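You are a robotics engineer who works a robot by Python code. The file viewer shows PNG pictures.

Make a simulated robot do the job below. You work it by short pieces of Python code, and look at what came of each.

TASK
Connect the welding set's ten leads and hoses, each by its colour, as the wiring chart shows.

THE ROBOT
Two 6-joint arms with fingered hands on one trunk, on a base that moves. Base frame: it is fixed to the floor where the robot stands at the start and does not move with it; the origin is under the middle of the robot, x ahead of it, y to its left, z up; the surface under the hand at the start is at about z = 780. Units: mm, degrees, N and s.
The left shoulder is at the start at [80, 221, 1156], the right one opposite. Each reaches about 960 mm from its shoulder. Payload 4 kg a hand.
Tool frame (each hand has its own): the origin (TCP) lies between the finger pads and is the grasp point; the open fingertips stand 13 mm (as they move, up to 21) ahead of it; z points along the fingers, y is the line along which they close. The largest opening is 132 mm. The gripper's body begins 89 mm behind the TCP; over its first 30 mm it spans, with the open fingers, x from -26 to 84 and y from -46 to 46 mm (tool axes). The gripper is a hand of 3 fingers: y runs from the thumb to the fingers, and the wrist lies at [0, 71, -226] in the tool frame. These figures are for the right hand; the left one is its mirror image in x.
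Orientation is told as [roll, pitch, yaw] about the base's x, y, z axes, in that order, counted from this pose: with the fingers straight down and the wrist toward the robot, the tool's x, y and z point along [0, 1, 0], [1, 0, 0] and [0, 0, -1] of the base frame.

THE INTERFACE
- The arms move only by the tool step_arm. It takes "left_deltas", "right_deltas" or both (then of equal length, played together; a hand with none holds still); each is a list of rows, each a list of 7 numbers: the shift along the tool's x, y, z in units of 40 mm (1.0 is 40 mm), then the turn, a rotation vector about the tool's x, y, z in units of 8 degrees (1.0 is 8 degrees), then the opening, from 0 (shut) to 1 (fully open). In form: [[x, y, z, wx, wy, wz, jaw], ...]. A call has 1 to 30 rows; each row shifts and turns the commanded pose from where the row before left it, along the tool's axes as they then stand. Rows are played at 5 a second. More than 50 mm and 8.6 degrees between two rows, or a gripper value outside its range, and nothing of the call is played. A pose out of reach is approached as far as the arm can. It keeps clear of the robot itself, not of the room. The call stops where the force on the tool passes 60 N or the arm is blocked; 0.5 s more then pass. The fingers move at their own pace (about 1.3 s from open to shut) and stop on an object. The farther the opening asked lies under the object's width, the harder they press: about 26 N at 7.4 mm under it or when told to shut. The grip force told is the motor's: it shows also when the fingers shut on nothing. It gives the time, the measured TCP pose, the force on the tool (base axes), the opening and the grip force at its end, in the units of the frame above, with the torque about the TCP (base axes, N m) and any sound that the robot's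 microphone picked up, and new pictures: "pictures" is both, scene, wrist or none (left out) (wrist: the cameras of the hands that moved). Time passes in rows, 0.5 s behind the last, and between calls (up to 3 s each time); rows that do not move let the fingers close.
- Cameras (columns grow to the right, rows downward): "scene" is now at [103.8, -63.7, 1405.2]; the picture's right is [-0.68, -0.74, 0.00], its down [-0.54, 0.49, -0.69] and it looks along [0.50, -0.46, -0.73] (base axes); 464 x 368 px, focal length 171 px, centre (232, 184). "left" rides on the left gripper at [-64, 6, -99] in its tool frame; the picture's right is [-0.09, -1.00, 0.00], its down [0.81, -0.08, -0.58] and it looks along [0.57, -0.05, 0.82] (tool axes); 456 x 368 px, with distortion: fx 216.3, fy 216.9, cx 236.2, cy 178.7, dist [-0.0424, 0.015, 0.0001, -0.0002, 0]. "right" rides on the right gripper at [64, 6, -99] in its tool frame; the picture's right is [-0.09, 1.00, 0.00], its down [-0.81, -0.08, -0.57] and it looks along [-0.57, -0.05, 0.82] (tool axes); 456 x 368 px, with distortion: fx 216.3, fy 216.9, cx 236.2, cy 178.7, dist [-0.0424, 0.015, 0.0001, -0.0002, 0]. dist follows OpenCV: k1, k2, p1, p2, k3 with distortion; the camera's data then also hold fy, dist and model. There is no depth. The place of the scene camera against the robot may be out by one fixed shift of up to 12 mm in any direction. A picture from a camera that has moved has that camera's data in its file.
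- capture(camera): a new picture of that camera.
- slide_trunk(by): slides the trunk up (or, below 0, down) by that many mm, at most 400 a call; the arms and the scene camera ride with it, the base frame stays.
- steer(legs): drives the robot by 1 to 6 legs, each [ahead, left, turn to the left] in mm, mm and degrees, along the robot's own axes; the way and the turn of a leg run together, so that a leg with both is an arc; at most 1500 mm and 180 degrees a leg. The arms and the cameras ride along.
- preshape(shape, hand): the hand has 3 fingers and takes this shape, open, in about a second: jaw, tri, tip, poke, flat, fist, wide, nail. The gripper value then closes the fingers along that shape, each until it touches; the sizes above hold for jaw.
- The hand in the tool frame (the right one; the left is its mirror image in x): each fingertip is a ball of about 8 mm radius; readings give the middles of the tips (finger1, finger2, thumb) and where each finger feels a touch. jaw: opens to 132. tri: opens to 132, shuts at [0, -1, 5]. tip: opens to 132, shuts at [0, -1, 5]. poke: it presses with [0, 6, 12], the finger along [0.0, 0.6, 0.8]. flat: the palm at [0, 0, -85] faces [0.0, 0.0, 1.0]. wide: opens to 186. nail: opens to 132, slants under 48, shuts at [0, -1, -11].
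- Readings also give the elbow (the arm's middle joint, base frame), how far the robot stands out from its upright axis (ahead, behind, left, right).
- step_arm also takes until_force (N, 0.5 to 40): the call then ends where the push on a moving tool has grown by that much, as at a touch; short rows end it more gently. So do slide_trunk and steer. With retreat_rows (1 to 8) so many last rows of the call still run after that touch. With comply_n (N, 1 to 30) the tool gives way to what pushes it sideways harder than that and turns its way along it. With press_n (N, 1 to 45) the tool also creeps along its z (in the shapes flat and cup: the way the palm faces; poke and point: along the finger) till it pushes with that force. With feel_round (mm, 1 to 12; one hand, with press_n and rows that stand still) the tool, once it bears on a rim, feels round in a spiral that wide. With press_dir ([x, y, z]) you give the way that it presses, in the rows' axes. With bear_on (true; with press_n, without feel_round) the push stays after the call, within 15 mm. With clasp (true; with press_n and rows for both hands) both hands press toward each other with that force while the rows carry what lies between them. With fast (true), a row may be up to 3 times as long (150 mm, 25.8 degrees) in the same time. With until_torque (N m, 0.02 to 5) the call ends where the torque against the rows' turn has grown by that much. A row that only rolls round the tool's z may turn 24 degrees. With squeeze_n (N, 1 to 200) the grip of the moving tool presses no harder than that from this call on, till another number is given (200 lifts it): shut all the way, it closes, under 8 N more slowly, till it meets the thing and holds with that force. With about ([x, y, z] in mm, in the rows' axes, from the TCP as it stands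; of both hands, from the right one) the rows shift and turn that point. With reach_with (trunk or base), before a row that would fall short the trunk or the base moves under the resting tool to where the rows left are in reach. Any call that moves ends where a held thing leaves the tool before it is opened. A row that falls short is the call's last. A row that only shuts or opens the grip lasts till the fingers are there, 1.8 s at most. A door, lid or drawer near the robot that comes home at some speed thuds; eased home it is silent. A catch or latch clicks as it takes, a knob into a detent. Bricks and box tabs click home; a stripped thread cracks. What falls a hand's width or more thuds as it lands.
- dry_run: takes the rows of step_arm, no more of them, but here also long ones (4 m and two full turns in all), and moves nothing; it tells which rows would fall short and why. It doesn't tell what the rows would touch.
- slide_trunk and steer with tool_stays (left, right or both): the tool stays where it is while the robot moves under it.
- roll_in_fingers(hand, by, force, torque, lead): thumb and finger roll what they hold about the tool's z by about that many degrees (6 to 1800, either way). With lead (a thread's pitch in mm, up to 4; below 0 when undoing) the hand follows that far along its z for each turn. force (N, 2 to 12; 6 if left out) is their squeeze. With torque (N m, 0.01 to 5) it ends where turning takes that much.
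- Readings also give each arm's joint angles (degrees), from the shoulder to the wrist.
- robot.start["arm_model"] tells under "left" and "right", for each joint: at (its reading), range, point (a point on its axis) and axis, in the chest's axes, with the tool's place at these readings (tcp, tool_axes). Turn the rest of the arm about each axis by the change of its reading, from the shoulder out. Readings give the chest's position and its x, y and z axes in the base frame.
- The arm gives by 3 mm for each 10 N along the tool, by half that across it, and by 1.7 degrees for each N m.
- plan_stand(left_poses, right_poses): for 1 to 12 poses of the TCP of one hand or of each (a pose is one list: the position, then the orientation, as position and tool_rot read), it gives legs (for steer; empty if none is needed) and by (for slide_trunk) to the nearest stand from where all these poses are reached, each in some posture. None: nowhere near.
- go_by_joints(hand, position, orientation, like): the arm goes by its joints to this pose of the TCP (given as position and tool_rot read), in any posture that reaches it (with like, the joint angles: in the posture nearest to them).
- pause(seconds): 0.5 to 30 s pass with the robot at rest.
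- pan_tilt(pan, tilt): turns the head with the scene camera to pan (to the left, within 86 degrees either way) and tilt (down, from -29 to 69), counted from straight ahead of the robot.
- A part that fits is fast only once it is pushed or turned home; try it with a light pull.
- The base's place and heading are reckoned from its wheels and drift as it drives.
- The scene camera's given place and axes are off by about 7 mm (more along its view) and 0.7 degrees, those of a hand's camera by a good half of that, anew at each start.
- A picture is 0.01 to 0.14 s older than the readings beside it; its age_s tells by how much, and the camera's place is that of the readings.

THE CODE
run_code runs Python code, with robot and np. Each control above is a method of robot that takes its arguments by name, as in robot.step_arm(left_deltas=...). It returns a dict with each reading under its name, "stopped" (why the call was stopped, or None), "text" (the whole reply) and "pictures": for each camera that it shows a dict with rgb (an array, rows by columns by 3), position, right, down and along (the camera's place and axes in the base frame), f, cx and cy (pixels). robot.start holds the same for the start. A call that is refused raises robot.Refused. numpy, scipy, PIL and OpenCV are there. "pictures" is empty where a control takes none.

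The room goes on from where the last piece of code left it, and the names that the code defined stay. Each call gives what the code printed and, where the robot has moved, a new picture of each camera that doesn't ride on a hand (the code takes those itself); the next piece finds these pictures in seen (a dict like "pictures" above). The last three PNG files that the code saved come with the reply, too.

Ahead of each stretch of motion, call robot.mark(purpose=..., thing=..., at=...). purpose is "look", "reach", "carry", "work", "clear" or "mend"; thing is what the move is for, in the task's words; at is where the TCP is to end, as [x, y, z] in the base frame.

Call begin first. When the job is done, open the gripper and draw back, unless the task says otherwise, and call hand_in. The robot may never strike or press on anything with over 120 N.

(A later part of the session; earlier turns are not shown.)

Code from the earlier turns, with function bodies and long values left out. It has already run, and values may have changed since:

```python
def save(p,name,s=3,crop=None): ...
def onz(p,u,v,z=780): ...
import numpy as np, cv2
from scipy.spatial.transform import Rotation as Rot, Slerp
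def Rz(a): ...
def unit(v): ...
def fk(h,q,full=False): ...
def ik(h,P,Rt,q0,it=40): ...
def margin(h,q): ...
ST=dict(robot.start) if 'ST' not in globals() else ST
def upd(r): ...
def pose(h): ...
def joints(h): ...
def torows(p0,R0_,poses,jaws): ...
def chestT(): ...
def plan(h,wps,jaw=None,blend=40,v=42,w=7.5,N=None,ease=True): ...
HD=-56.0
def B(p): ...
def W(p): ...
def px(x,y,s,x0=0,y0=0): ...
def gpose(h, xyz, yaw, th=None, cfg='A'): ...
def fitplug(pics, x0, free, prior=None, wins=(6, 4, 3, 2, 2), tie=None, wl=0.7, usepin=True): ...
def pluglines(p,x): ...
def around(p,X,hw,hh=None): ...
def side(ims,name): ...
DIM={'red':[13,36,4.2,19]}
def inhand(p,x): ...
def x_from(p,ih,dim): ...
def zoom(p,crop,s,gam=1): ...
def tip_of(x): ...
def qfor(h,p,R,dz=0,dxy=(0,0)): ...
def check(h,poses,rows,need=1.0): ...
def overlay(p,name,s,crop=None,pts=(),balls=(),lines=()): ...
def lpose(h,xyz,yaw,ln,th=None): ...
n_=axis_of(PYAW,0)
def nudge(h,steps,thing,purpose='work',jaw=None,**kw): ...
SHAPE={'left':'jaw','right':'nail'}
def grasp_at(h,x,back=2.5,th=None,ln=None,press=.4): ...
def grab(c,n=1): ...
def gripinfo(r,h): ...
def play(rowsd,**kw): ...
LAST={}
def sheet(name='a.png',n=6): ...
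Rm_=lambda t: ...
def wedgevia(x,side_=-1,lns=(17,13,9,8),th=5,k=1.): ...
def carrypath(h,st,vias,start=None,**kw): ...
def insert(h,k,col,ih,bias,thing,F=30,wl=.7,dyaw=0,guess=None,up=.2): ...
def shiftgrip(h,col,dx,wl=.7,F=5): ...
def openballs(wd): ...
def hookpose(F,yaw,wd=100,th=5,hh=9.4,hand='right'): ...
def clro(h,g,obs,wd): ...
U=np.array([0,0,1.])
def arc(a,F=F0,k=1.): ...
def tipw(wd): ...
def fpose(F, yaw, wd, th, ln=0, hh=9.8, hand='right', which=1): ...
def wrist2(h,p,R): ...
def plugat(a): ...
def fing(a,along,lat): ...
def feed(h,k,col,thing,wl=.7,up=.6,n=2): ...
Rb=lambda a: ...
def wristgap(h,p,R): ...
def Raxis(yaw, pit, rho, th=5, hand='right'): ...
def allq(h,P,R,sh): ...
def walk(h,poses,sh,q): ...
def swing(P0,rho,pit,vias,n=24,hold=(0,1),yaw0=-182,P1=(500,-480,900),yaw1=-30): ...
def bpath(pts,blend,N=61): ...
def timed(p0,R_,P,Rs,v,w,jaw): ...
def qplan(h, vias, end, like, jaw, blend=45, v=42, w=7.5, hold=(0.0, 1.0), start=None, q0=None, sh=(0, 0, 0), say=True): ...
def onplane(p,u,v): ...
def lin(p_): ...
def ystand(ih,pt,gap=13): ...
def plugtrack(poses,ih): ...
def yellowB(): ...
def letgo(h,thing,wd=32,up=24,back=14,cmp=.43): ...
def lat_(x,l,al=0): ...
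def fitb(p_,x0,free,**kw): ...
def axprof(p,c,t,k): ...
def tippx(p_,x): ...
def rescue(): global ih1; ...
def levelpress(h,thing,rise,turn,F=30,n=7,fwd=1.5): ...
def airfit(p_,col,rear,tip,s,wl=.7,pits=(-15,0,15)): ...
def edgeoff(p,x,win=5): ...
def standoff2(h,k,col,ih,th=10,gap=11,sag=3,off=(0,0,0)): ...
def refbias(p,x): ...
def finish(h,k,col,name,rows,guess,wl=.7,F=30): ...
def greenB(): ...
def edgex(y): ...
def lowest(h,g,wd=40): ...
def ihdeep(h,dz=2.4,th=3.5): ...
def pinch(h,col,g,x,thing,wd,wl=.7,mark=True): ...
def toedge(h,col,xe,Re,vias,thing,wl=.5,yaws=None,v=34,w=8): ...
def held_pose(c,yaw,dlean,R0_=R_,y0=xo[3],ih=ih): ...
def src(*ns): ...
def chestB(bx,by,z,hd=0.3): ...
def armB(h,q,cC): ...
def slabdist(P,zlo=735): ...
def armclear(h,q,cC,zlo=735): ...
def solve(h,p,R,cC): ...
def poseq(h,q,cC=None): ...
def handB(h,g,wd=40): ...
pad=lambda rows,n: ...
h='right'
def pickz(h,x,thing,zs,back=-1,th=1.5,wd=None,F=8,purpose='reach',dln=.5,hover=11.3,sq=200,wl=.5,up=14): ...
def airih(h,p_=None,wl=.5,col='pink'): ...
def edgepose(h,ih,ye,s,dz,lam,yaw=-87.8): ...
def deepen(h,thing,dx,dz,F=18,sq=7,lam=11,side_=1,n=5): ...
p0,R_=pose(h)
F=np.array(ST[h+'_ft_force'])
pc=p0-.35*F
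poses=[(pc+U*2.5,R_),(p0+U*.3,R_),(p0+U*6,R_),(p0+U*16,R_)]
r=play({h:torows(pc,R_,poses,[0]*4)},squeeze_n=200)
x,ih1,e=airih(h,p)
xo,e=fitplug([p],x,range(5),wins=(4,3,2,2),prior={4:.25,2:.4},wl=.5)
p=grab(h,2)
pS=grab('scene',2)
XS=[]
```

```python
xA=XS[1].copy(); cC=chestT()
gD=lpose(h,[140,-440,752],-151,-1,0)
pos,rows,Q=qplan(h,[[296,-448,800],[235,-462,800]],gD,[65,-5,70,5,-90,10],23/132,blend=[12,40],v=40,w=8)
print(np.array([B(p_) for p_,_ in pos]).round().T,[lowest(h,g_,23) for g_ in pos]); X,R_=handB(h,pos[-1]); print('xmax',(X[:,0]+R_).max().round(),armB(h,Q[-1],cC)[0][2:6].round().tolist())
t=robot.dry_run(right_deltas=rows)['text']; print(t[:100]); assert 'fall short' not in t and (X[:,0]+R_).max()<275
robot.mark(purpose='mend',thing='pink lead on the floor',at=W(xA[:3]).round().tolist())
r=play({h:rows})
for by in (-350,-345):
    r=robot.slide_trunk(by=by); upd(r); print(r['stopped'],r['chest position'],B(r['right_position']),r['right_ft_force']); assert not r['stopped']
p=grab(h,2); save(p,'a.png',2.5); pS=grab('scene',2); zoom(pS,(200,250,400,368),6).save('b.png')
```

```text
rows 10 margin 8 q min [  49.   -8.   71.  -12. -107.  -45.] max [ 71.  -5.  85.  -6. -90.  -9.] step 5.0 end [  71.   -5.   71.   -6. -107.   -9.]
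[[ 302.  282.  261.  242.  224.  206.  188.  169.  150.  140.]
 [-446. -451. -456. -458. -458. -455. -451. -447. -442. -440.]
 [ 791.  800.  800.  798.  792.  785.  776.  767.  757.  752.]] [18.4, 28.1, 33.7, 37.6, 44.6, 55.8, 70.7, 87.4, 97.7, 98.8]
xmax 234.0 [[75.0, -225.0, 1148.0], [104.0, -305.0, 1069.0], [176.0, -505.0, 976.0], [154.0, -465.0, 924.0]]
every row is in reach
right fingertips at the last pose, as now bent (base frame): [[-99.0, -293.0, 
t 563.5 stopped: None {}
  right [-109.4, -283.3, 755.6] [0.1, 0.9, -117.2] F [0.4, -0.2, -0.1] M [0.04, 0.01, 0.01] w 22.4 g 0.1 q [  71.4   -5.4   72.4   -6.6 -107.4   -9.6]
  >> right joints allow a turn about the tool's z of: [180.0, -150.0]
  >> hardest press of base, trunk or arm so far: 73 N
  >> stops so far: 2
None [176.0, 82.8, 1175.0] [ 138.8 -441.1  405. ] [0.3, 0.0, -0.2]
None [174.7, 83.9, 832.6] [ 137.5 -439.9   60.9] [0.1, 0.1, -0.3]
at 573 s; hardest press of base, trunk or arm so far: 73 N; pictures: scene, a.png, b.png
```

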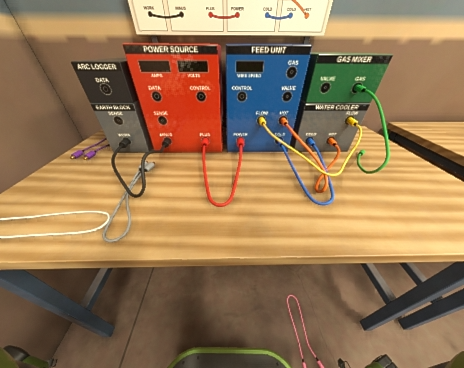

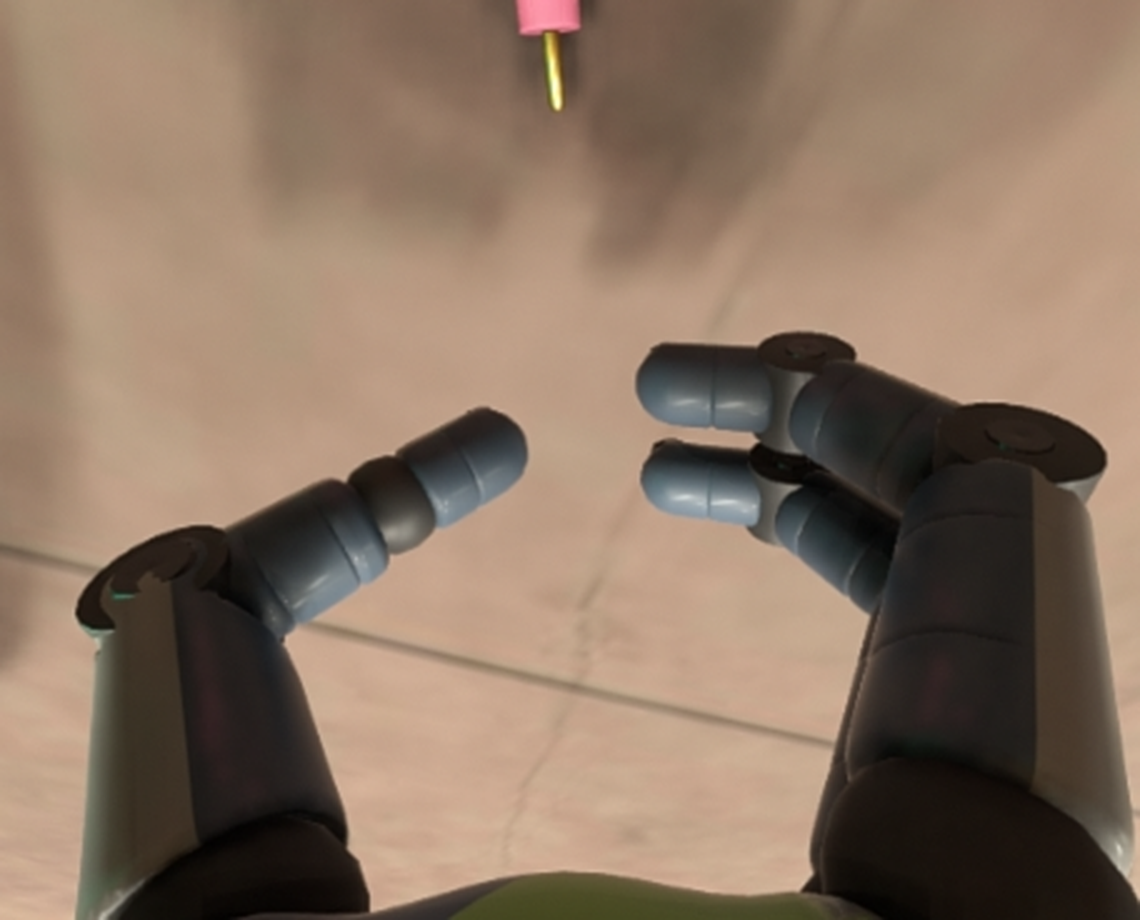

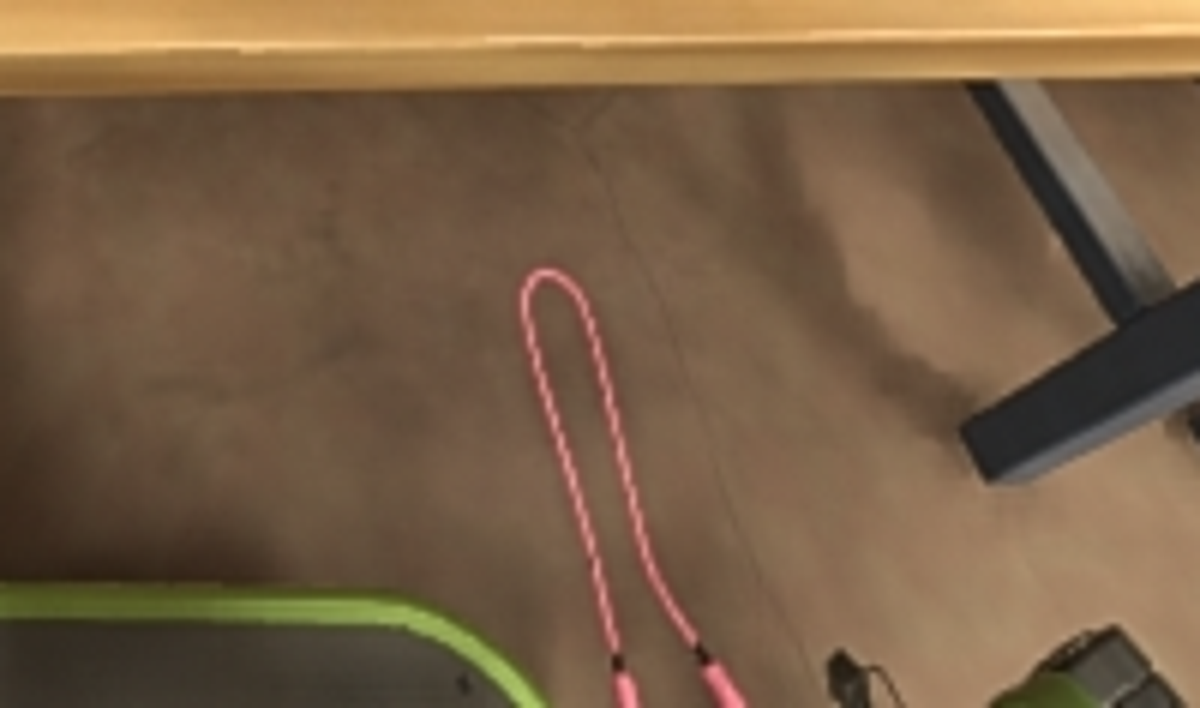

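```python
pts=[(620,660),(590,545),(550,400),(524,300),(545,270),(585,300),(615,430),(648,560),(700,650)]
Pq=np.array([B(onz(pS,*px(u,v,6,200,250),3)) for u,v in pts]); print(Pq.round().T,'cord length',np.linalg.norm(np.diff(Pq,axis=0),axis=1).sum())
T=B(onz(p,*px(557,110,2.5),7)); A=B(onz(p,*px(550,30,2.5),7)); print(T,A,tip_of(xA))
xA[:2]+=(T-tip_of(xA))[:2]; print(xA[:5])
g=grasp_at(h,xA,back=0,th=0,ln=-2.5)
poses,rows=plan(h,[(g[0]+36*U,g[1]),(g[0]+15*U,g[1])],jaw=23/132,v=26,w=6,blend=20); check(h,poses,rows,.5)
robot.mark(purpose='mend',thing='pink plug on the floor',at=g[0].round().tolist())
r=play({h:rows}); gripinfo(r,h); p=grab(h,2)
x2,e=fitplug([p],xA,[0,1,3],wins=(10,8,6,4,3,2,2),wl=.5); print(x2[:5],e,inhand(p,x2))
x3,e=fitplug([p],x2,[0,1,2,3],wins=(3,2,2),prior={2:.5},wl=.5); print(x3[:5],e,inhand(p,x3))
overlay(p,None,7,around(p,W(x2[:3]),70,60),lines=pluglines(p,x3)).save('a.png')
```

```text
[[ 227.  291.  386.  461.  486.  462.  366.  283.  233.]
 [-326. -322. -314. -310. -336. -367. -365. -366. -388.]
 [   3.    3.    3.    3.    3.    3.    3.    3.    3.]] cord length 544.27699352092
[ 187.1 -409.     7. ] [ 201.4 -401.7    7. ] [ 184.  -415.1    7. ]
[ 216.1 -393.1    7.  -151.2    0. ]
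right margin 8.4 end q [ 54.   1.  55.   5. -98.   7.]
t 575.1 stopped: None {}
  right [-28.0, -319.6, 11.3] [-0.1, 2.2, -117.1] F [0.0, -0.4, 0.6] M [0.0, 0.01, -0.02] w 22.4 g 0.0 q [ 54.2   0.2  55.9   4.9 -98.    6.1]
  >> right joints allow a turn about the tool's z of: [150.0, -170.0]
  >> hardest press of base, trunk or arm so far: 73 N
  >> stops so far: 2
  t 575.1 width 22.4 tips [[11.9, 18.2, -10.4], [-12.5, 19.3, -11.0], [-0.1, -19.6, -11.5]] touch None F [ 0.3 -0.2  0.6] M [-1.  1. -2.]
[ 216.9 -394.3    7.  -152.7    0. ] 0.2377289931364001 (array([1.5, 1.9, 4.2]), array([-1., -0.,  0.]))
[ 217.6 -394.1    7.9 -152.6    0. ] 0.18596675567268198 (array([2.1, 2. , 3.3]), array([-1., -0.,  0.]))
at 575 s; hardest press of base, trunk or arm so far: 73 N; pictures: scene, a.png
```

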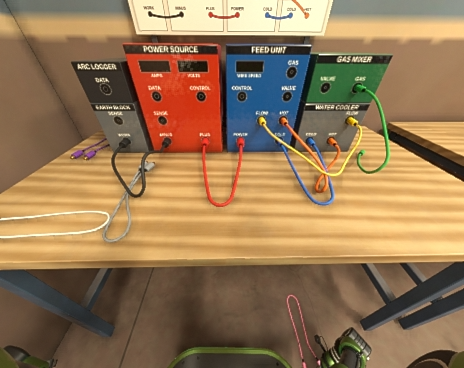

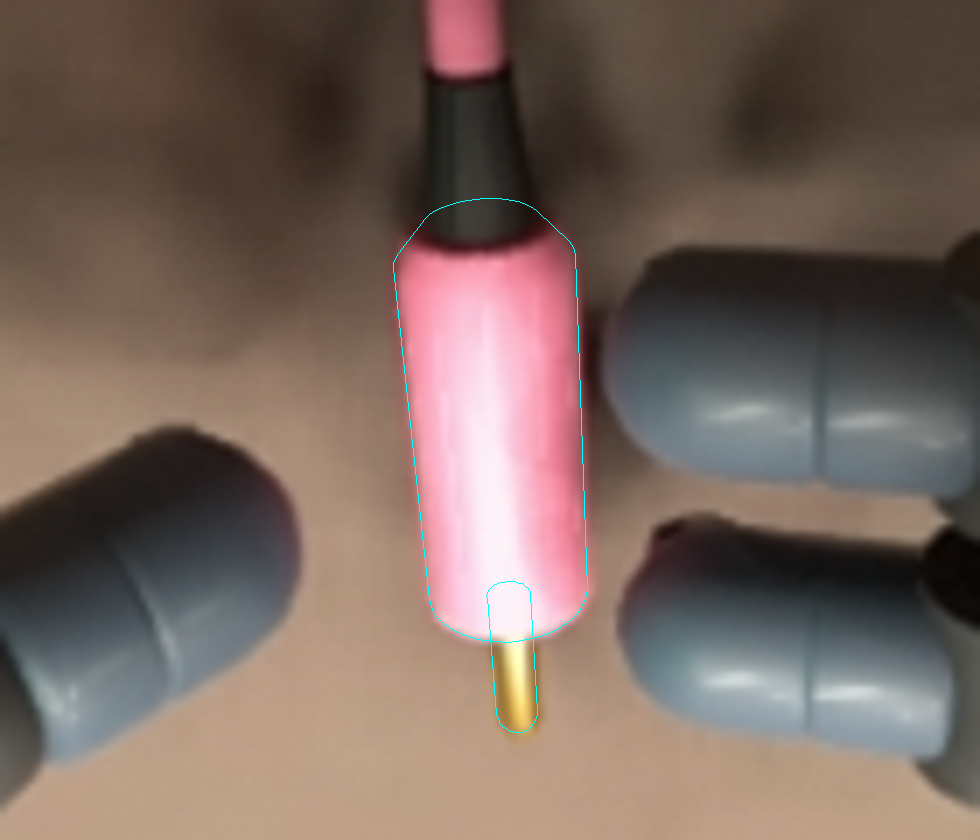

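```python
def nailpick(h,col,x,thing,zs,back=-1,ln=-2.5,th=0.,F=5,purpose='reach',wl=.5,wd=None,lift=(5,8,8),mark=True):
    wd=wd or 2*x[5]+9; g=grasp_at(h,x,back=back,th=th,ln=ln); sg=1 if h=='right' else -1; w=wd/2+8
    T=np.array([[12*sg,w,-2.9],[-12*sg,w,-2.9],[0,-w+2,-1.]]) if SHAPE[h]=='nail' else np.array([[12*sg,w,13.2],[-12*sg,w,13.2],[0,-w-1,13.4]])
    g[0][2]+=zs+1.5-(g[0]+T@g[1].T)[:,2].min(); p0,R_=pose(h); wps=[g]
    if p0[2]-g[0][2]>20: wps=[(g[0]+14*U,g[1])]+wps
    elif np.linalg.norm((p0-g[0])[:2])>1.5: wps=[(g[0]+.5*(p0[2]-g[0][2])*U,g[1])]+wps
    poses,rows=plan(h,wps,jaw=wd/132,v=15,w=6,blend=6); check(h,poses,rows,.5)
    if mark: robot.mark(purpose=purpose,thing=thing,at=g[0].round().tolist())
    r=play({h:rows}); assert not r['stopped']; dn=(g[1].T@-U).tolist(); pb=grab(h); print('  before',B(r[h+'_position']),'aim',B(g[0]),inhand(pb,x)[0])
    r=play({h:[[0,0,0,0,0,0,wd/132]]*3+[[0,0,0,0,0,0,0]]*2},press_n=F,press_dir=dn,squeeze_n=200); gripinfo(r,h); print('  bench',B(r[h+'_position']))
    p=grab(h); xo,e=fitplug([p],x,range(4),wins=(6,5,3,2,2),prior={2:.25},wl=wl); ih=inhand(p,xo); print('  gripped',xo[:5],'err %.2f'%e,ih[0],ih[1]*100)
    LAST.clear(); LAST.update(pics=[(pb,[]),(p,pluglines(p,xo))],ih=ih,g=g,xo=xo,bias=refbias(p,xo)); return r,ih
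r,ih=nailpick(h,'pink',x3,'pink plug on the floor',0,purpose='mend')
r=nudge(h,[(0,0,6),(0,0,8),(0,0,8)],'pink lead up from the floor',purpose='mend',jaw=0); gripinfo(r,h)
if not r['stopped']: airih(h)
sheet()
```

```text
right margin 18.4 end q [ 54.   3.  49.   6. -95.   7.]
t 576.2 stopped: None {}
  right [-26.0, -322.7, 0.7] [0.0, 2.8, -118.7] F [-0.5, -0.9, 0.0] M [0.0, -0.01, 0.01] w 22.4 g 0.0 q [ 54.3   2.2  51.3   6.  -95.8   7.1]
  >> right joints allow a turn about the tool's z of: [150.0, -170.0]
  >> hardest press of base, trunk or arm so far: 73 N
  >> stops so far: 2
  before [ 218.3 -393.3    0.7] aim [ 216.4 -394.1   -0.3] [-1.   0.2 -7.2]
t 578.0 stopped: None {}
  right [-26.5, -320.7, -3.4] [0.0, 2.8, -118.7] F [0.4, 1.5, 1.1] M [0.0, 0.02, 0.0] w 10.4 g 26.2 q [ 54.3   2.7  49.9   5.9 -94.9   6.9]
  >> left_mean force: [-0.08, 0.03, -0.03]
  >> right_mean force: [0.76, 1.48, 3.74]
  >> right_touch: [[10.5, 7.1, -10.8], [-10.9, 6.1, -11.5], [0.4, -8.2, -13.3]]
  >> right joints allow a turn about the tool's z of: [150.0, -160.0]
  >> hardest press of base, trunk or arm so far: 73 N
  >> stops so far: 2
  t 578.0 width 10.4 tips [[12.0, 11.1, -11.3], [-11.8, 10.9, -12.0], [-0.4, -13.8, -13.1]] touch [[10.5, 7.1, -10.8], [-10.9, 6.1, -11.5], [0.4, -8.2, -13.3]] F [-1.   1.2  1.1] M [-2.  1.  0.]
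  bench [ 216.3 -392.6   -3.4]
  gripped [ 216.8 -390.4   10.5 -155.1    0. ] err 0.26 [  0.7  -2.8 -13.5] [-99.9  -4.3   0.1]
  bias [0.2 1.3]
t 579.1 stopped: None {}
  right [-26.6, -321.7, 19.1] [0.0, 2.5, -118.7] F [-0.1, -0.1, -0.7] M [-0.01, 0.02, 0.02] w 10.5 g 26.2 q [  54.4   -0.7   58.9    6.  -100.4    7.5]
  >> right_touch: [[11.2, 5.6, -11.0], [-11.1, 5.6, -12.3], [0.3, -7.6, -12.9]]
  >> right joints allow a turn about the tool's z of: [150.0, -180.0]
  >> hardest press of base, trunk or arm so far: 73 N
  >> stops so far: 2
  went [-0.1 -0.6 22.2] F [ 0.  -0.1 -0.7] M [-2.2  0.3  2. ]
  t 579.1 width 10.5 tips [[11.4, 10.8, -11.6], [-11.8, 10.9, -12.0], [0.2, -12.9, -13.8]] touch [[11.2, 5.6, -11.0], [-11.1, 5.6, -12.3], [0.3, -7.6, -12.9]] F [ 0.  -0.1 -0.7] M [-2.  0.  2.]
  held [ 217.5 -392.3   33.8 -155.2    0.7] err 0.34 tip [ 187.5 -406.2   34.3] in hand [  0.4  -1.9 -14.4] dpitch 0.7 res [ 0.   0.  -0.2 -0.7  0. ]
at 579 s; hardest press of base, trunk or arm so far: 73 N; pictures: scene, a.png
```

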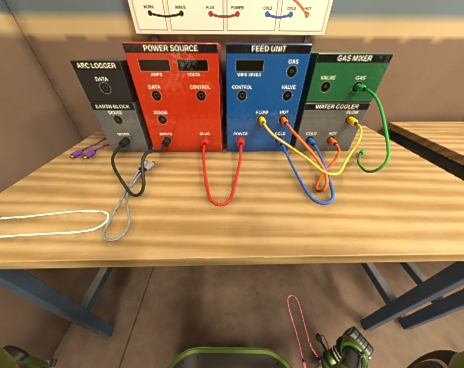

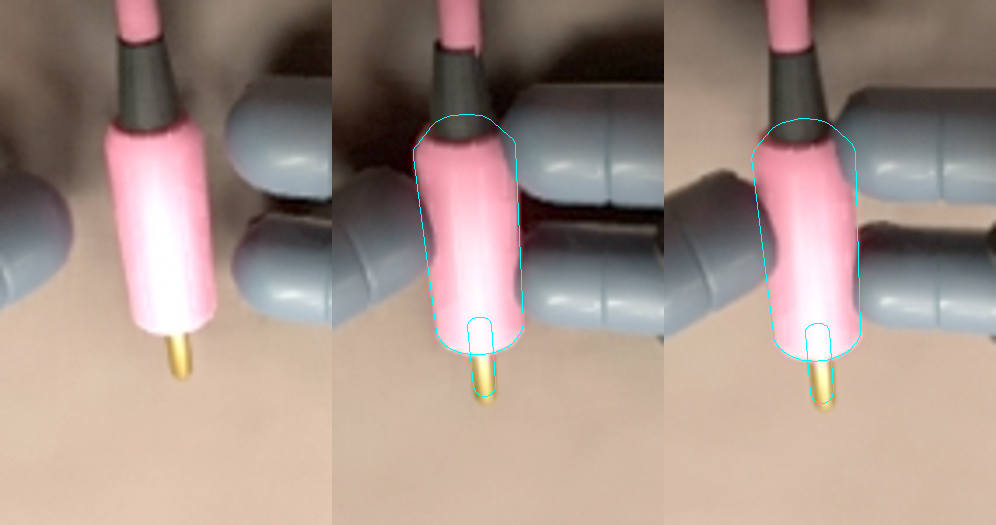

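```python
LAST['ih']=LAST['ih1']; LAST['bias']=refbias(LAST['pics'][-1][0],x_from(LAST['pics'][-1][0],LAST['ih1'],DIM['pink']))
gS=lpose(h,[140,-470,70],-120,0,3)
pos,rows,Q=qplan(h,[],gS,[70,-8,80,-20,-100,-40],0,v=30,w=7)
X,R_=handB(h,pos[-1]); print('xmax',(X[:,0]+R_).max().round())
t=robot.dry_run(right_deltas=rows)['text']; print(t[:100]); assert 'fall short' not in t and (X[:,0]+R_).max()<275
robot.mark(purpose='mend',thing='pink lead up from the floor',at=(gS[0]+[0,0,700]).round().tolist())
r=play({h:rows}); assert not r['stopped']
for by in (350,350):
    r=robot.slide_trunk(by=by); upd(r); print(r['stopped'],r['chest position']); gripinfo(r,h); assert not r['stopped']
airih(h); sheet(n=3); pS=grab('scene')
```

```text
bias [-0.3  1. ]
  rows 7 margin 13 q min [  55.   -6.   61.  -24. -102.  -31.] max [  64.   -1.   75.    3. -101.    4.] step 7.0 end [  64.   -6.   75.  -24. -102.  -31.]
xmax 265.0
every row is in reach
right fingertips at the last pose, as now bent (base frame): [[-120.0, -310.0,
t 580.9 stopped: None {}
  right [-134.3, -299.7, 69.9] [-2.9, 0.0, -86.3] F [-0.7, 0.6, 0.2] M [0.0, 0.0, -0.01] w 9.0 g 26.0 q [  65.2   -5.8   74.9  -23.9 -101.5  -31.5]
  >> right_touch: [[10.6, 5.7, -11.1], [-11.2, 6.4, -11.8], [0.3, -7.1, -13.1]]
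  >> right joints allow a turn about the tool's z of: [210.0, -120.0]
  >> hardest press of base, trunk or arm so far: 73 N
  >> stops so far: 2
None [175.6, 82.8, 1177.9]
  t 586.2 width 9.0 tips [[12.7, 11.4, -11.7], [-11.8, 10.9, -12.0], [-0.4, -12.7, -13.5]] touch [[9.5, 6.0, -10.9], [-11.9, 5.2, -12.4], [-0.1, -8.4, -11.9]] F [-0.3 -0.9 -0.1] M [-9.  3. -3.]
None [176.8, 83.5, 1526.6]
  t 591.3 width 9.1 tips [[12.7, 11.4, -11.7], [-12.0, 9.6, -12.1], [0.2, -14.4, -11.5]] touch [[10.2, 6.0, -10.8], [-11.0, 5.3, -12.9], [0.3, -8.0, -11.4]] F [ 0.1  0.1 -0.7] M [-1.  4.  0.]
  held [ 137.4 -468.   782.7 -124.     6.5] err 0.38 tip [ 119.  -495.3  786.4] in hand [  0.5  -2.6 -13.6] dpitch 2.9 res [ 0.   0.  -0.  -0.2  0.2]
at 593 s; hardest press of base, trunk or arm so far: 73 N; pictures: scene, a.png
```

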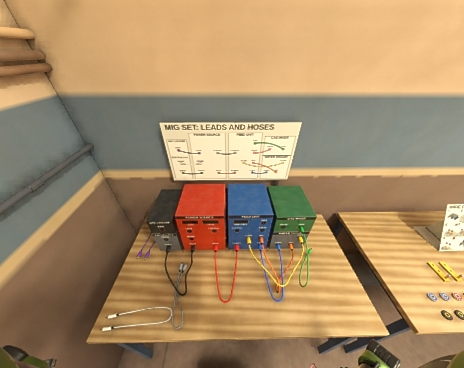

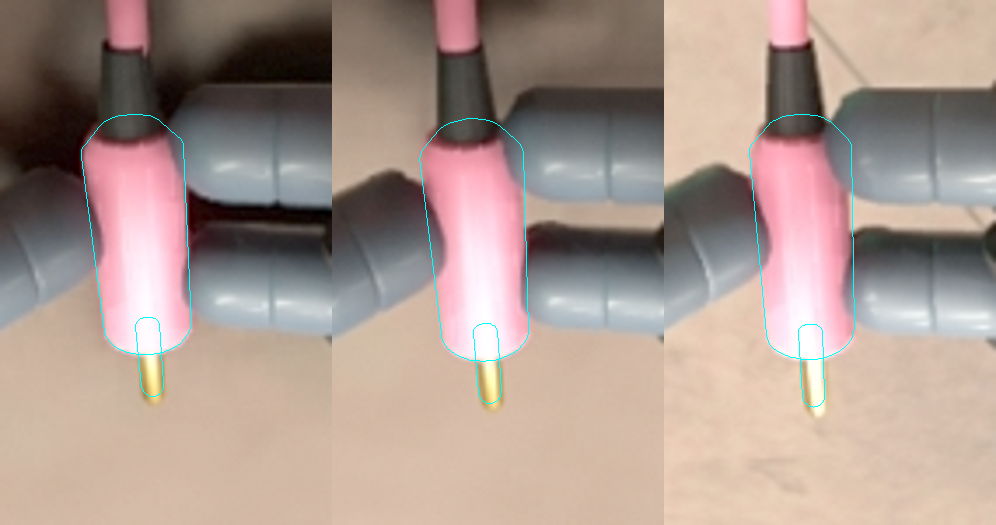

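```python
cC=chestT(); ih=LAST['ih1']
st,ihg=standoff2(h,'fVALVE','pink',ih,th=10,gap=11,sag=0,off=(0,-3,-1)); print(B(st[0]),qfor(h,*st),wristgap(h,st[0]+27*n_,st[1]))
for P_ in ([430,-510,1440],[400,-540,1440]):
  for yaw in (-40,-20,0,20):
    for pit in (55,70):
        g=gpose(h,P_,yaw,pit); S=solve(h,*g,cC); print(P_,yaw,pit,[(np.round(s[1] if isinstance(s,tuple) else s).tolist(),int(margin(h,s[1] if isinstance(s,tuple) else s))) for s in S[:2]])
```

```text
[ 679.1 -168.   958.6] (30.0, array([-12.,  32.,  55., -42., -85., -77.])) (np.float64(8.785215573469031), np.float64(1179.7428871591064))
[430, -510, 1440] -40 55 [([25.0, 32.0, 145.0, -60.0, -115.0, -111.0], 0), ([25.0, 32.0, 145.0, 120.0, 115.0, 69.0], 0)]
[430, -510, 1440] -40 70 [([23.0, 20.0, 150.0, -57.0, -100.0, -94.0], -2), ([23.0, 20.0, 150.0, 123.0, 100.0, 86.0], -2)]
[430, -510, 1440] -20 55 [([38.0, 31.0, 149.0, -28.0, -116.0, -115.0], -1), ([38.0, 31.0, 149.0, 152.0, 116.0, 65.0], -1)]
[430, -510, 1440] -20 70 [([40.0, 18.0, 154.0, -21.0, -98.0, -100.0], -6), ([40.0, 18.0, 154.0, 159.0, 98.0, 80.0], -6)]
[430, -510, 1440] 0 55 [([52.0, 32.0, 146.0, 6.0, -114.0, -115.0], 0), ([52.0, 32.0, 146.0, -174.0, 114.0, 65.0], -9)]
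[430, -510, 1440] 0 70 [([57.0, 20.0, 149.0, 14.0, -95.0, -106.0], -2), ([57.0, 20.0, 149.0, -166.0, 95.0, 74.0], -2)]
[430, -510, 1440] 20 55 [([61.0, 34.0, 137.0, 33.0, -109.0, -120.0], 5), ([61.0, 34.0, 137.0, -147.0, 109.0, 60.0], 6)]
[430, -510, 1440] 20 70 [([66.0, 24.0, 138.0, 42.0, -93.0, -115.0], 8), ([66.0, 24.0, 138.0, -138.0, 93.0, 65.0], 8)]
[400, -540, 1440] -40 55 [([33.0, 32.0, 147.0, -53.0, -115.0, -113.0], 0), ([33.0, 32.0, 147.0, 127.0, 115.0, 67.0], 0)]
[400, -540, 1440] -40 70 [([32.0, 19.0, 152.0, -48.0, -99.0, -96.0], -5), ([32.0, 19.0, 152.0, 132.0, 99.0, 84.0], -5)]
[400, -540, 1440] -20 55 [([48.0, 31.0, 149.0, -19.0, -117.0, -115.0], -2), ([48.0, 31.0, 149.0, 161.0, 117.0, 65.0], -2)]
[400, -540, 1440] -20 70 [([51.0, 18.0, 154.0, -11.0, -98.0, -102.0], -6), ([51.0, 18.0, 154.0, 169.0, 98.0, 78.0], -6)]
[400, -540, 1440] 0 55 [([61.0, 32.0, 145.0, 14.0, -113.0, -115.0], 1), ([61.0, 32.0, 145.0, -166.0, 113.0, 65.0], -1)]
[400, -540, 1440] 0 70 [([66.0, 21.0, 147.0, 23.0, -94.0, -108.0], 0), ([66.0, 21.0, 147.0, -157.0, 94.0, 72.0], 0)]
[400, -540, 1440] 20 55 [([68.0, 35.0, 135.0, 39.0, -108.0, -122.0], 6), ([68.0, 35.0, 135.0, -141.0, 108.0, 58.0], 6)]
[400, -540, 1440] 20 70 [([73.0, 26.0, 135.0, 48.0, -93.0, -118.0], 11), ([73.0, 26.0, 135.0, -132.0, 93.0, 62.0], 11)]
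at 593 s; hardest press of base, trunk or arm so far: 73 N; pictures: none, as the robot has not moved
```

```python
def qvia(h,keys,blend=60,v=42,w=7.5,jaw=0,N=121,say=True,vmax=None):
    # keys: (bench position, joint posture giving the orientation, or None); blended path, orientation piecewise as the joints turn it
    p0,R_=pose(h); c,C=chestT(); q0=joints(h); pts=[p0]+[W(k_[0]) for k_ in keys]; P,u=bpath(pts,blend,N)
    uk=[0]+[u[np.linalg.norm(P-p_,axis=1).argmin()] for p_ in pts[1:-1]]+[1]; K=[(0,q0)]+[(uk[i+1],np.array(k_[1],float)) for i,k_ in enumerate(keys) if k_[1] is not None]
    from scipy.interpolate import PchipInterpolator
    qi=PchipInterpolator([k_[0] for k_ in K],np.array([k_[1] for k_ in K]))(u); Rq=[C@fk(h,q)[1] for q in qi]; E0=Rot.from_matrix(R_@Rq[0].T).as_rotvec()
    Rs=[Rot.from_rotvec(E0*(1-t)).as_matrix()@R for t,R in zip(u,Rq)]
    poses,rows=timed(p0,R_,P,Rs,v,w,jaw); Q=[]; q=q0
    for p_,R in poses: q,ok=ik(h,C.T@(p_-c),C.T@R,q); assert ok; Q.append(q)
    Q=np.array(Q)
    if say: print('  rows',len(rows),'margin %.0f'%min(margin(h,q) for q in Q),'q min',Q.min(0).round(),'max',Q.max(0).round(),'step',np.abs(np.diff(Q,axis=0)).max().round())
    return poses,rows,Q
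def qof(h,g,like):
    c,C=chestT(); q,ok=ik(h,C.T@(g[0]-c),C.T@g[1],np.array(like,float)); assert ok; return q
gb=gpose(h,[235,-700,1440],-25,65); gc=gpose(h,[455,-515,1440],22,68)
qb=qof(h,gb,[85,25,135,50,-95,-110]); qc=qof(h,gc,[62,25,135,40,-95,-115]); qd=qof(h,st,[-12,32,55,-42,-85,-77]); print(qb,qc,qd)
posU,rowsU,QU=qvia(h,[([175,-620,1050],None),([230,-700,1440],qb),([455,-515,1445],qc)],blend=[150,70],v=44)
np.set_printoptions(linewidth=220); print(np.array([B(p_) for p_,_ in posU]).round().T); print(QU.round().T)
print(np.array([[np.degrees(np.arctan2(*(Rz(-HD)@R@ih[1])[[1,0]])),np.degrees(np.arcsin((R@ih[1])[2]))] for _,R in posU]).round().T)
print(robot.dry_run(right_deltas=rowsU[:30])['text'][:400])
```

```text
[  89.1   28.   137.6   19.8  -95.4 -112. ] [  62.7   27.4  134.3   40.1  -93.  -116.8] [-11.8  32.2  55.5 -41.8 -85.  -77.4]
  rows 27 margin 4 q min [  63.  -19.   80.  -23. -101. -116.] max [ 90.  28. 143.  40. -70. -34.] step 9.0
[[ 141.  144.  148.  152.  156.  160.  164.  168.  172.  177.  182.  187.  193.  199.  205.  210.  216.  223.  239.  271.  304.  336.  366.  394.  421.  444.  455.]
 [-478. -493. -508. -524. -540. -556. -572. -586. -600. -613. -625. -636. -646. -654. -663. -671. -680. -688. -686. -666. -639. -613. -588. -565. -543. -524. -515.]
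 [ 783.  811.  840.  870.  900.  931.  962.  994. 1027. 1062. 1098. 1136. 1177. 1218. 1259. 1300. 1342. 1383. 1421. 1440. 1442. 1442. 1443. 1444. 1444. 1445. 1445.]]
[[  67.   70.   73.   76.   79.   81.   82.   84.   85.   86.   87.   87.   88.   88.   89.   89.   90.   90.   88.   84.   80.   77.   73.   70.   67.   64.   63.]
 [  -7.  -11.  -13.  -15.  -17.  -18.  -18.  -19.  -18.  -18.  -16.  -14.  -12.   -8.   -3.    3.   10.   17.   24.   26.   26.   25.   26.   26.   27.   28.   28.]
 [  80.   89.   97.  103.  108.  113.  117.  120.  124.  127.  130.  133.  136.  138.  140.  141.  141.  140.  140.  142.  143.  143.  142.  141.  138.  136.  134.]
 [ -23.  -21.  -20.  -17.  -15.  -13.  -11.   -9.   -7.   -5.   -2.    0.    3.    6.    8.   11.   14.   17.   19.   19.   20.   24.   27.   31.   35.   39.   40.]
 [-101.  -99.  -96.  -93.  -89.  -85.  -82.  -78.  -75.  -73.  -71.  -70.  -71.  -72.  -75.  -79.  -84.  -89.  -94.  -97.  -97.  -97.  -96.  -95.  -95.  -94.  -94.]
 [ -34.  -40.  -45.  -50.  -55.  -60.  -65.  -70.  -76.  -81.  -86.  -92.  -97. -102. -106. -110. -112. -113. -112. -111. -112. -112. -113. -114. -115. -116. -116.]]
[[-124. -123. -122. -120. -117. -115. -112. -109. -106. -102.  -98.  -92.  -86.  -78.  -69.  -60.  -50.  -42.  -35.  -30.  -22.  -14.   -7.   -0.    5.    9.   10.]
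 [   6.    6.    7.    9.   12.   16.   20.   26.   31.   37.   43.   48.   54.   58.   62.   65.   67.   68.   68.   69.   69.   69.   70.   70.   71.   71.   71.]]
every row is in reach
right fingertips at the last pose, as now bent (base frame): [[0.0, -567.0, 1439.0], [6.0, -573.0, 1461.0], [-11.0, -590.0, 1450.0]]
at 595 s; hardest press of base, trunk or arm so far: 73 N; pictures: scene
```

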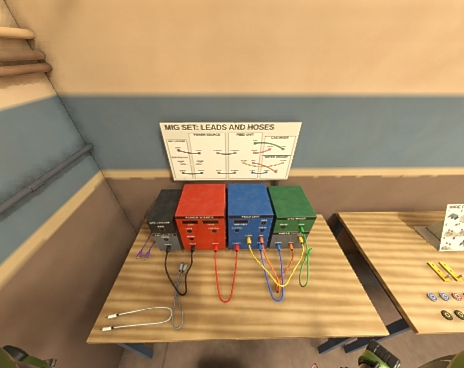

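```python
robot.mark(purpose='carry',thing='pink lead over the bench edge',at=gc[0].round().tolist())
r=play({h:rowsU}); gripinfo(r,h); pS=grab('scene'); p=grab(h)
if not r['stopped']: airih(h,p)
zoom(pS,(250,150,464,368),5).save('a.png'); save(p,'b.png',2)
```

```text
t 600.7 stopped: None {}
  right [6.6, -587.4, 1441.7] [-68.1, 0.3, 56.1] F [0.4, 0.0, -1.0] M [0.03, -0.02, 0.02] w 9.3 g 26.6 q [  63.    27.5  135.3   40.5  -93.5 -116.3]
  >> right_touch: [[10.0, 4.7, -8.5], [-10.9, 4.6, -12.4], [-0.4, -7.7, -12.1]]
  >> right joints allow a turn about the tool's z of: [30.0, -50.0]
  >> hardest press of base, trunk or arm so far: 73 N
  >> stops so far: 2
  t 600.7 width 9.3 tips [[12.7, 11.4, -11.7], [-11.3, 9.7, -10.5], [0.2, -12.6, -12.7]] touch [[10.0, 4.7, -8.5], [-10.9, 4.6, -12.4], [-0.4, -7.7, -12.1]] F [ 0.2  0.3 -1. ] M [3. 1. 2.]
  held [ 445.9 -520.6 1446.7   17.7   71.7] err 0.34 tip [ 455.8 -517.4 1478.1] in hand [  0.4  -2.  -13.6] dpitch 3.1 res [-0.   0.  -0.  -0.2  0.2]
at 602 s; hardest press of base, trunk or arm so far: 73 N; pictures: scene, a.png, b.png
```

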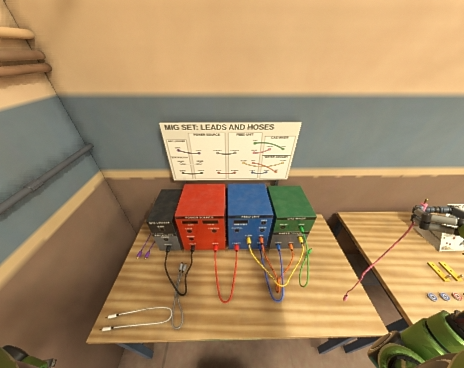

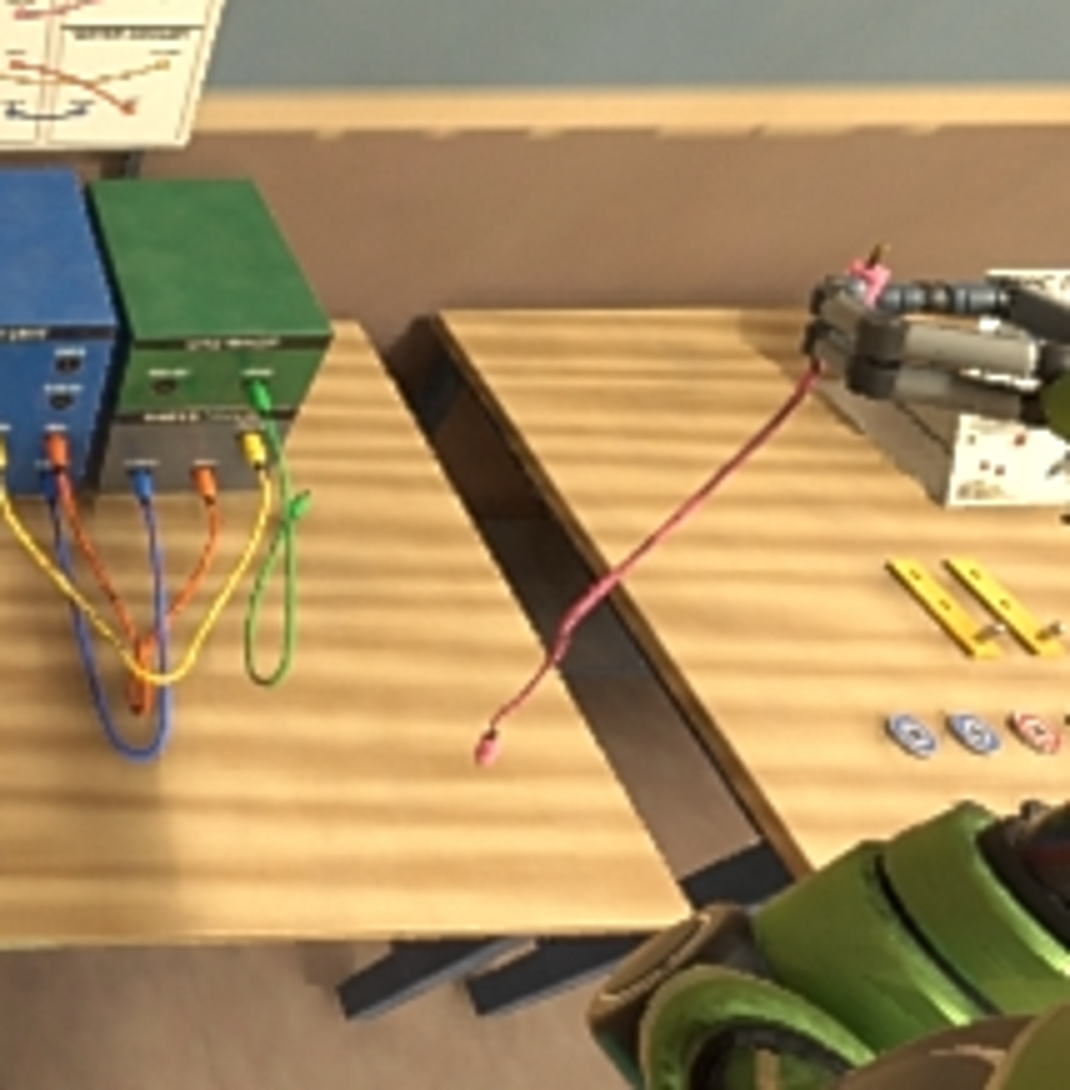

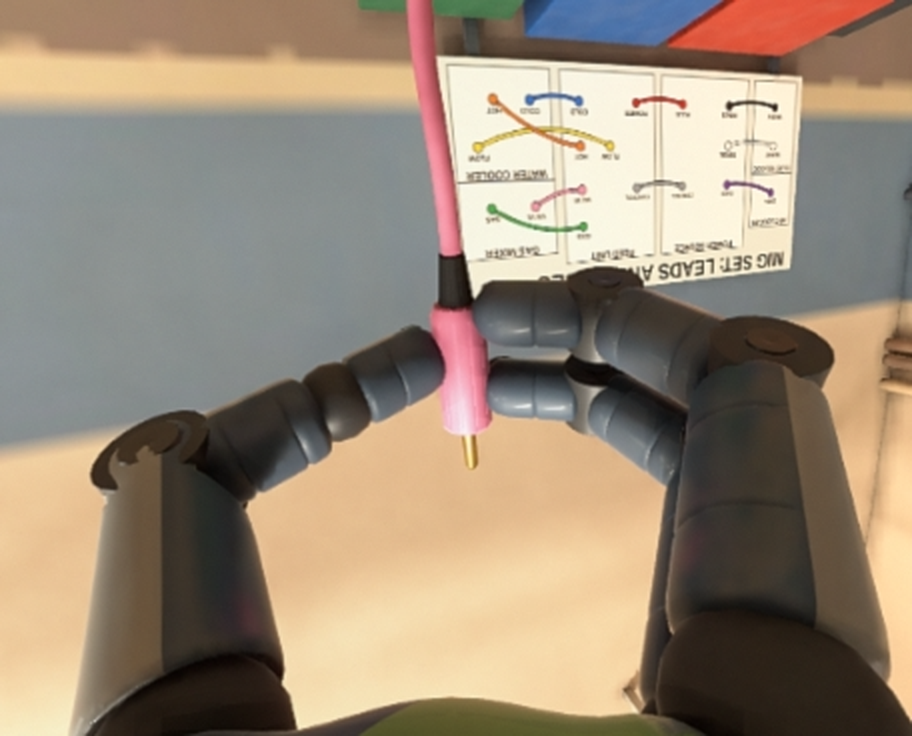

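```python
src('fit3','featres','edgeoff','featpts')
p=grab(h,2); ih0=LAST['ih1']; x0=x_from(p,ih0,DIM['pink'])
cam=np.array([64,6,-99.]); d=unit(ih0[0]-cam); ih2=(ih0[0]+d*(-11.6-ih0[0][2])/d[2],ih0[1]); xb=x_from(p,ih2,DIM['pink'])
xf,e=fitplug([p],x0,range(5),wins=(4,3,2,2),wl=.5); print(inhand(p,xf),e)
side([overlay(p,None,8,(210,135,262,245),lines=pluglines(p,x_)) for x_ in (x0,xb,xf)],'a.png'); print(ih2)
```

```text
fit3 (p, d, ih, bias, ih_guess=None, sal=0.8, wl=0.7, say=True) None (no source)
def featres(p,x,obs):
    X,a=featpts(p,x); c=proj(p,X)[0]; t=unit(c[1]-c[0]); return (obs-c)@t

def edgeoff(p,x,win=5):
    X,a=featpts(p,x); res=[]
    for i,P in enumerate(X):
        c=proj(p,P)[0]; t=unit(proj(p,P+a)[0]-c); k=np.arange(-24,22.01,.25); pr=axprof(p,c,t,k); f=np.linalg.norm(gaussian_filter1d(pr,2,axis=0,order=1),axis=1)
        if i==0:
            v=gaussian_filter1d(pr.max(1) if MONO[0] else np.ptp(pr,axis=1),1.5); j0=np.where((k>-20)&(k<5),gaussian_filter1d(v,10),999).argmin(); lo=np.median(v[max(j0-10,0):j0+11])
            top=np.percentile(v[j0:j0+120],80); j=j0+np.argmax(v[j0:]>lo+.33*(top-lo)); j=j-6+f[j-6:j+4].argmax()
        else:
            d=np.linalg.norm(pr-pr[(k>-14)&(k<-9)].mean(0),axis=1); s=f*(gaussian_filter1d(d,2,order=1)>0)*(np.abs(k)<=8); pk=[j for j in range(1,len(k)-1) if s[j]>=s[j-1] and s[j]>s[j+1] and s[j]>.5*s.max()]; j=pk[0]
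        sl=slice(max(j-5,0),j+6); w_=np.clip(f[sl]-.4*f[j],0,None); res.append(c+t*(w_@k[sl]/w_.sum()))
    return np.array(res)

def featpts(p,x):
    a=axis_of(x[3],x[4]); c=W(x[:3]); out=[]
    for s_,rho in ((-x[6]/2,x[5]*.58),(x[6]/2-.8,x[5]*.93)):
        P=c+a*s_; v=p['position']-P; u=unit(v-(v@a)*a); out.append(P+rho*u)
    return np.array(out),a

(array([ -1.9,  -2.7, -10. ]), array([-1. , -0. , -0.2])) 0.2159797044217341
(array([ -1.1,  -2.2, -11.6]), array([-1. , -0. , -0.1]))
at 603 s; hardest press of base, trunk or arm so far: 73 N; pictures: a.png
```

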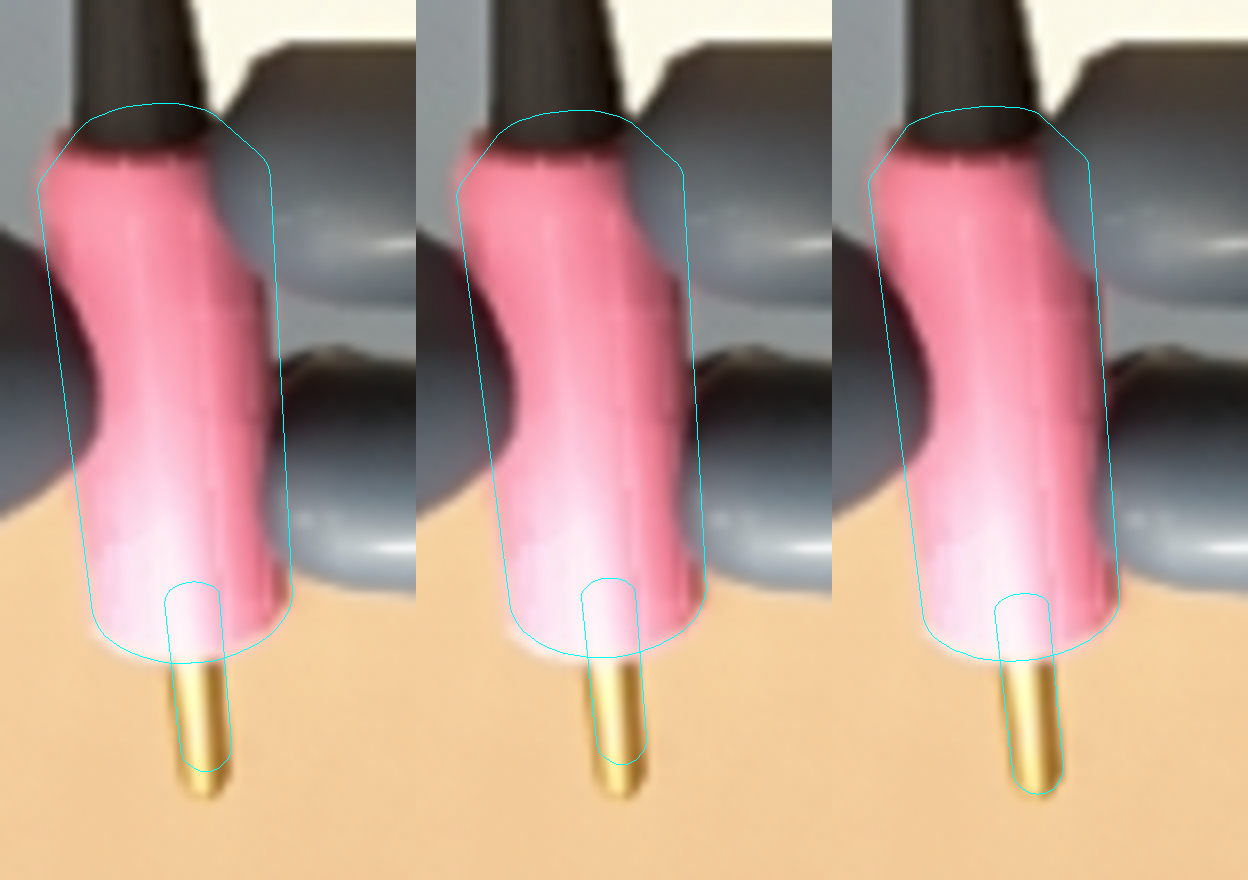

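```python
ih=inhand(p,xf); LAST['ih']=LAST['ih1']=ih; LAST['bias']=refbias(p,xf); print(ih[0],ih[1]*100)
st,ihg=standoff2(h,'fVALVE','pink',ih,th=1.5,gap=11,sag=0,off=(0,-3,-1)); qd=qof(h,st,[-12,32,55,-42,-85,-77]); print(B(st[0]),qd,margin(h,qd))
gm=gpose(h,[440,-470,1340],22,55); qm=qof(h,gm,[55,20,135,30,-95,-115]); print(qm)
pos,rows,Q=qvia(h,[([440,-470,1340],qm),([545,-290,1180],None),(B(st[0])+[-35,-8,22],None),(B(st[0]),qd)],blend=[50,100,25],v=40)
print(np.array([B(p_) for p_,_ in pos]).round().T); print(Q.round().T)
print(np.array([[np.degrees(np.arctan2(*(Rz(-HD)@R@ih[1])[[1,0]])),np.degrees(np.arcsin((R@ih[1])[2]))] for _,R in pos]).round().T); print([np.round(wristgap(h,*g_)).tolist() for g_ in pos[-5:]])
t=robot.dry_run(right_deltas=rows)['text']; print(t[:100])
```

```text
bias [1.6 1.7]
[ -1.9  -2.7 -10. ] [-98.   -1.3 -19.9]
[ 674.8 -168.   962.2] [-11.4  39.7  43.7 -39.8 -89.6 -78.1] 25.37255527782328
[  56.7   14.2  141.5   29.   -95.2 -127.2]
  rows 18 margin 4 q min [ -11.    3.   44.  -40.  -99. -127.] max [ 61.  40. 143.  38. -89. -78.] step 16.0
[[ 454.  448.  446.  453.  467.  483.  498.  514.  530.  545.  561.  576.  591.  606.  621.  638.  662.  675.]
 [-506. -491. -473. -450. -423. -397. -370. -343. -318. -295. -273. -253. -234. -216. -198. -180. -171. -168.]
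 [1424. 1389. 1354. 1324. 1299. 1275. 1251. 1227. 1201. 1174. 1145. 1115. 1084. 1053. 1022.  991.  970.  962.]]
[[  61.   59.   56.   52.   45.   37.   30.   24.   18.   13.    9.    5.    2.   -1.   -5.   -8.  -10.  -11.]
 [  25.   22.   17.   11.    7.    4.    3.    3.    4.    5.    7.   10.   14.   18.   22.   28.   35.   40.]
 [ 136.  139.  141.  143.  143.  143.  141.  138.  134.  129.  122.  115.  106.   96.   84.   70.   54.   44.]
 [  38.   34.   29.   23.   16.    8.    1.   -5.  -10.  -14.  -17.  -20.  -22.  -25.  -29.  -33.  -38.  -40.]
 [ -94.  -96.  -97.  -93.  -91.  -89.  -89.  -90.  -91.  -93.  -95.  -97.  -98.  -99.  -99.  -97.  -93.  -90.]
 [-119. -123. -126. -127. -125. -123. -119. -115. -111. -107. -104. -101.  -98.  -95.  -91.  -87.  -81.  -78.]]
[[22. 21. 20. 20. 18. 14. 11.  8.  4.  2.  0. -1. -2. -2. -1. -0.  1.  2.]
 [77. 71. 67. 65. 63. 61. 58. 55. 50. 46. 41. 35. 29. 24. 19. 16. 14. 13.]]
[[122.0, 1283.0], [89.0, 1255.0], [60.0, 1223.0], [22.0, 1199.0], [3.0, 1188.0]]
every row is in reach
right fingertips at the last pose, as now bent (base frame): [[416.0, -554.0,
at 603 s; hardest press of base, trunk or arm so far: 73 N; pictures: scene
```

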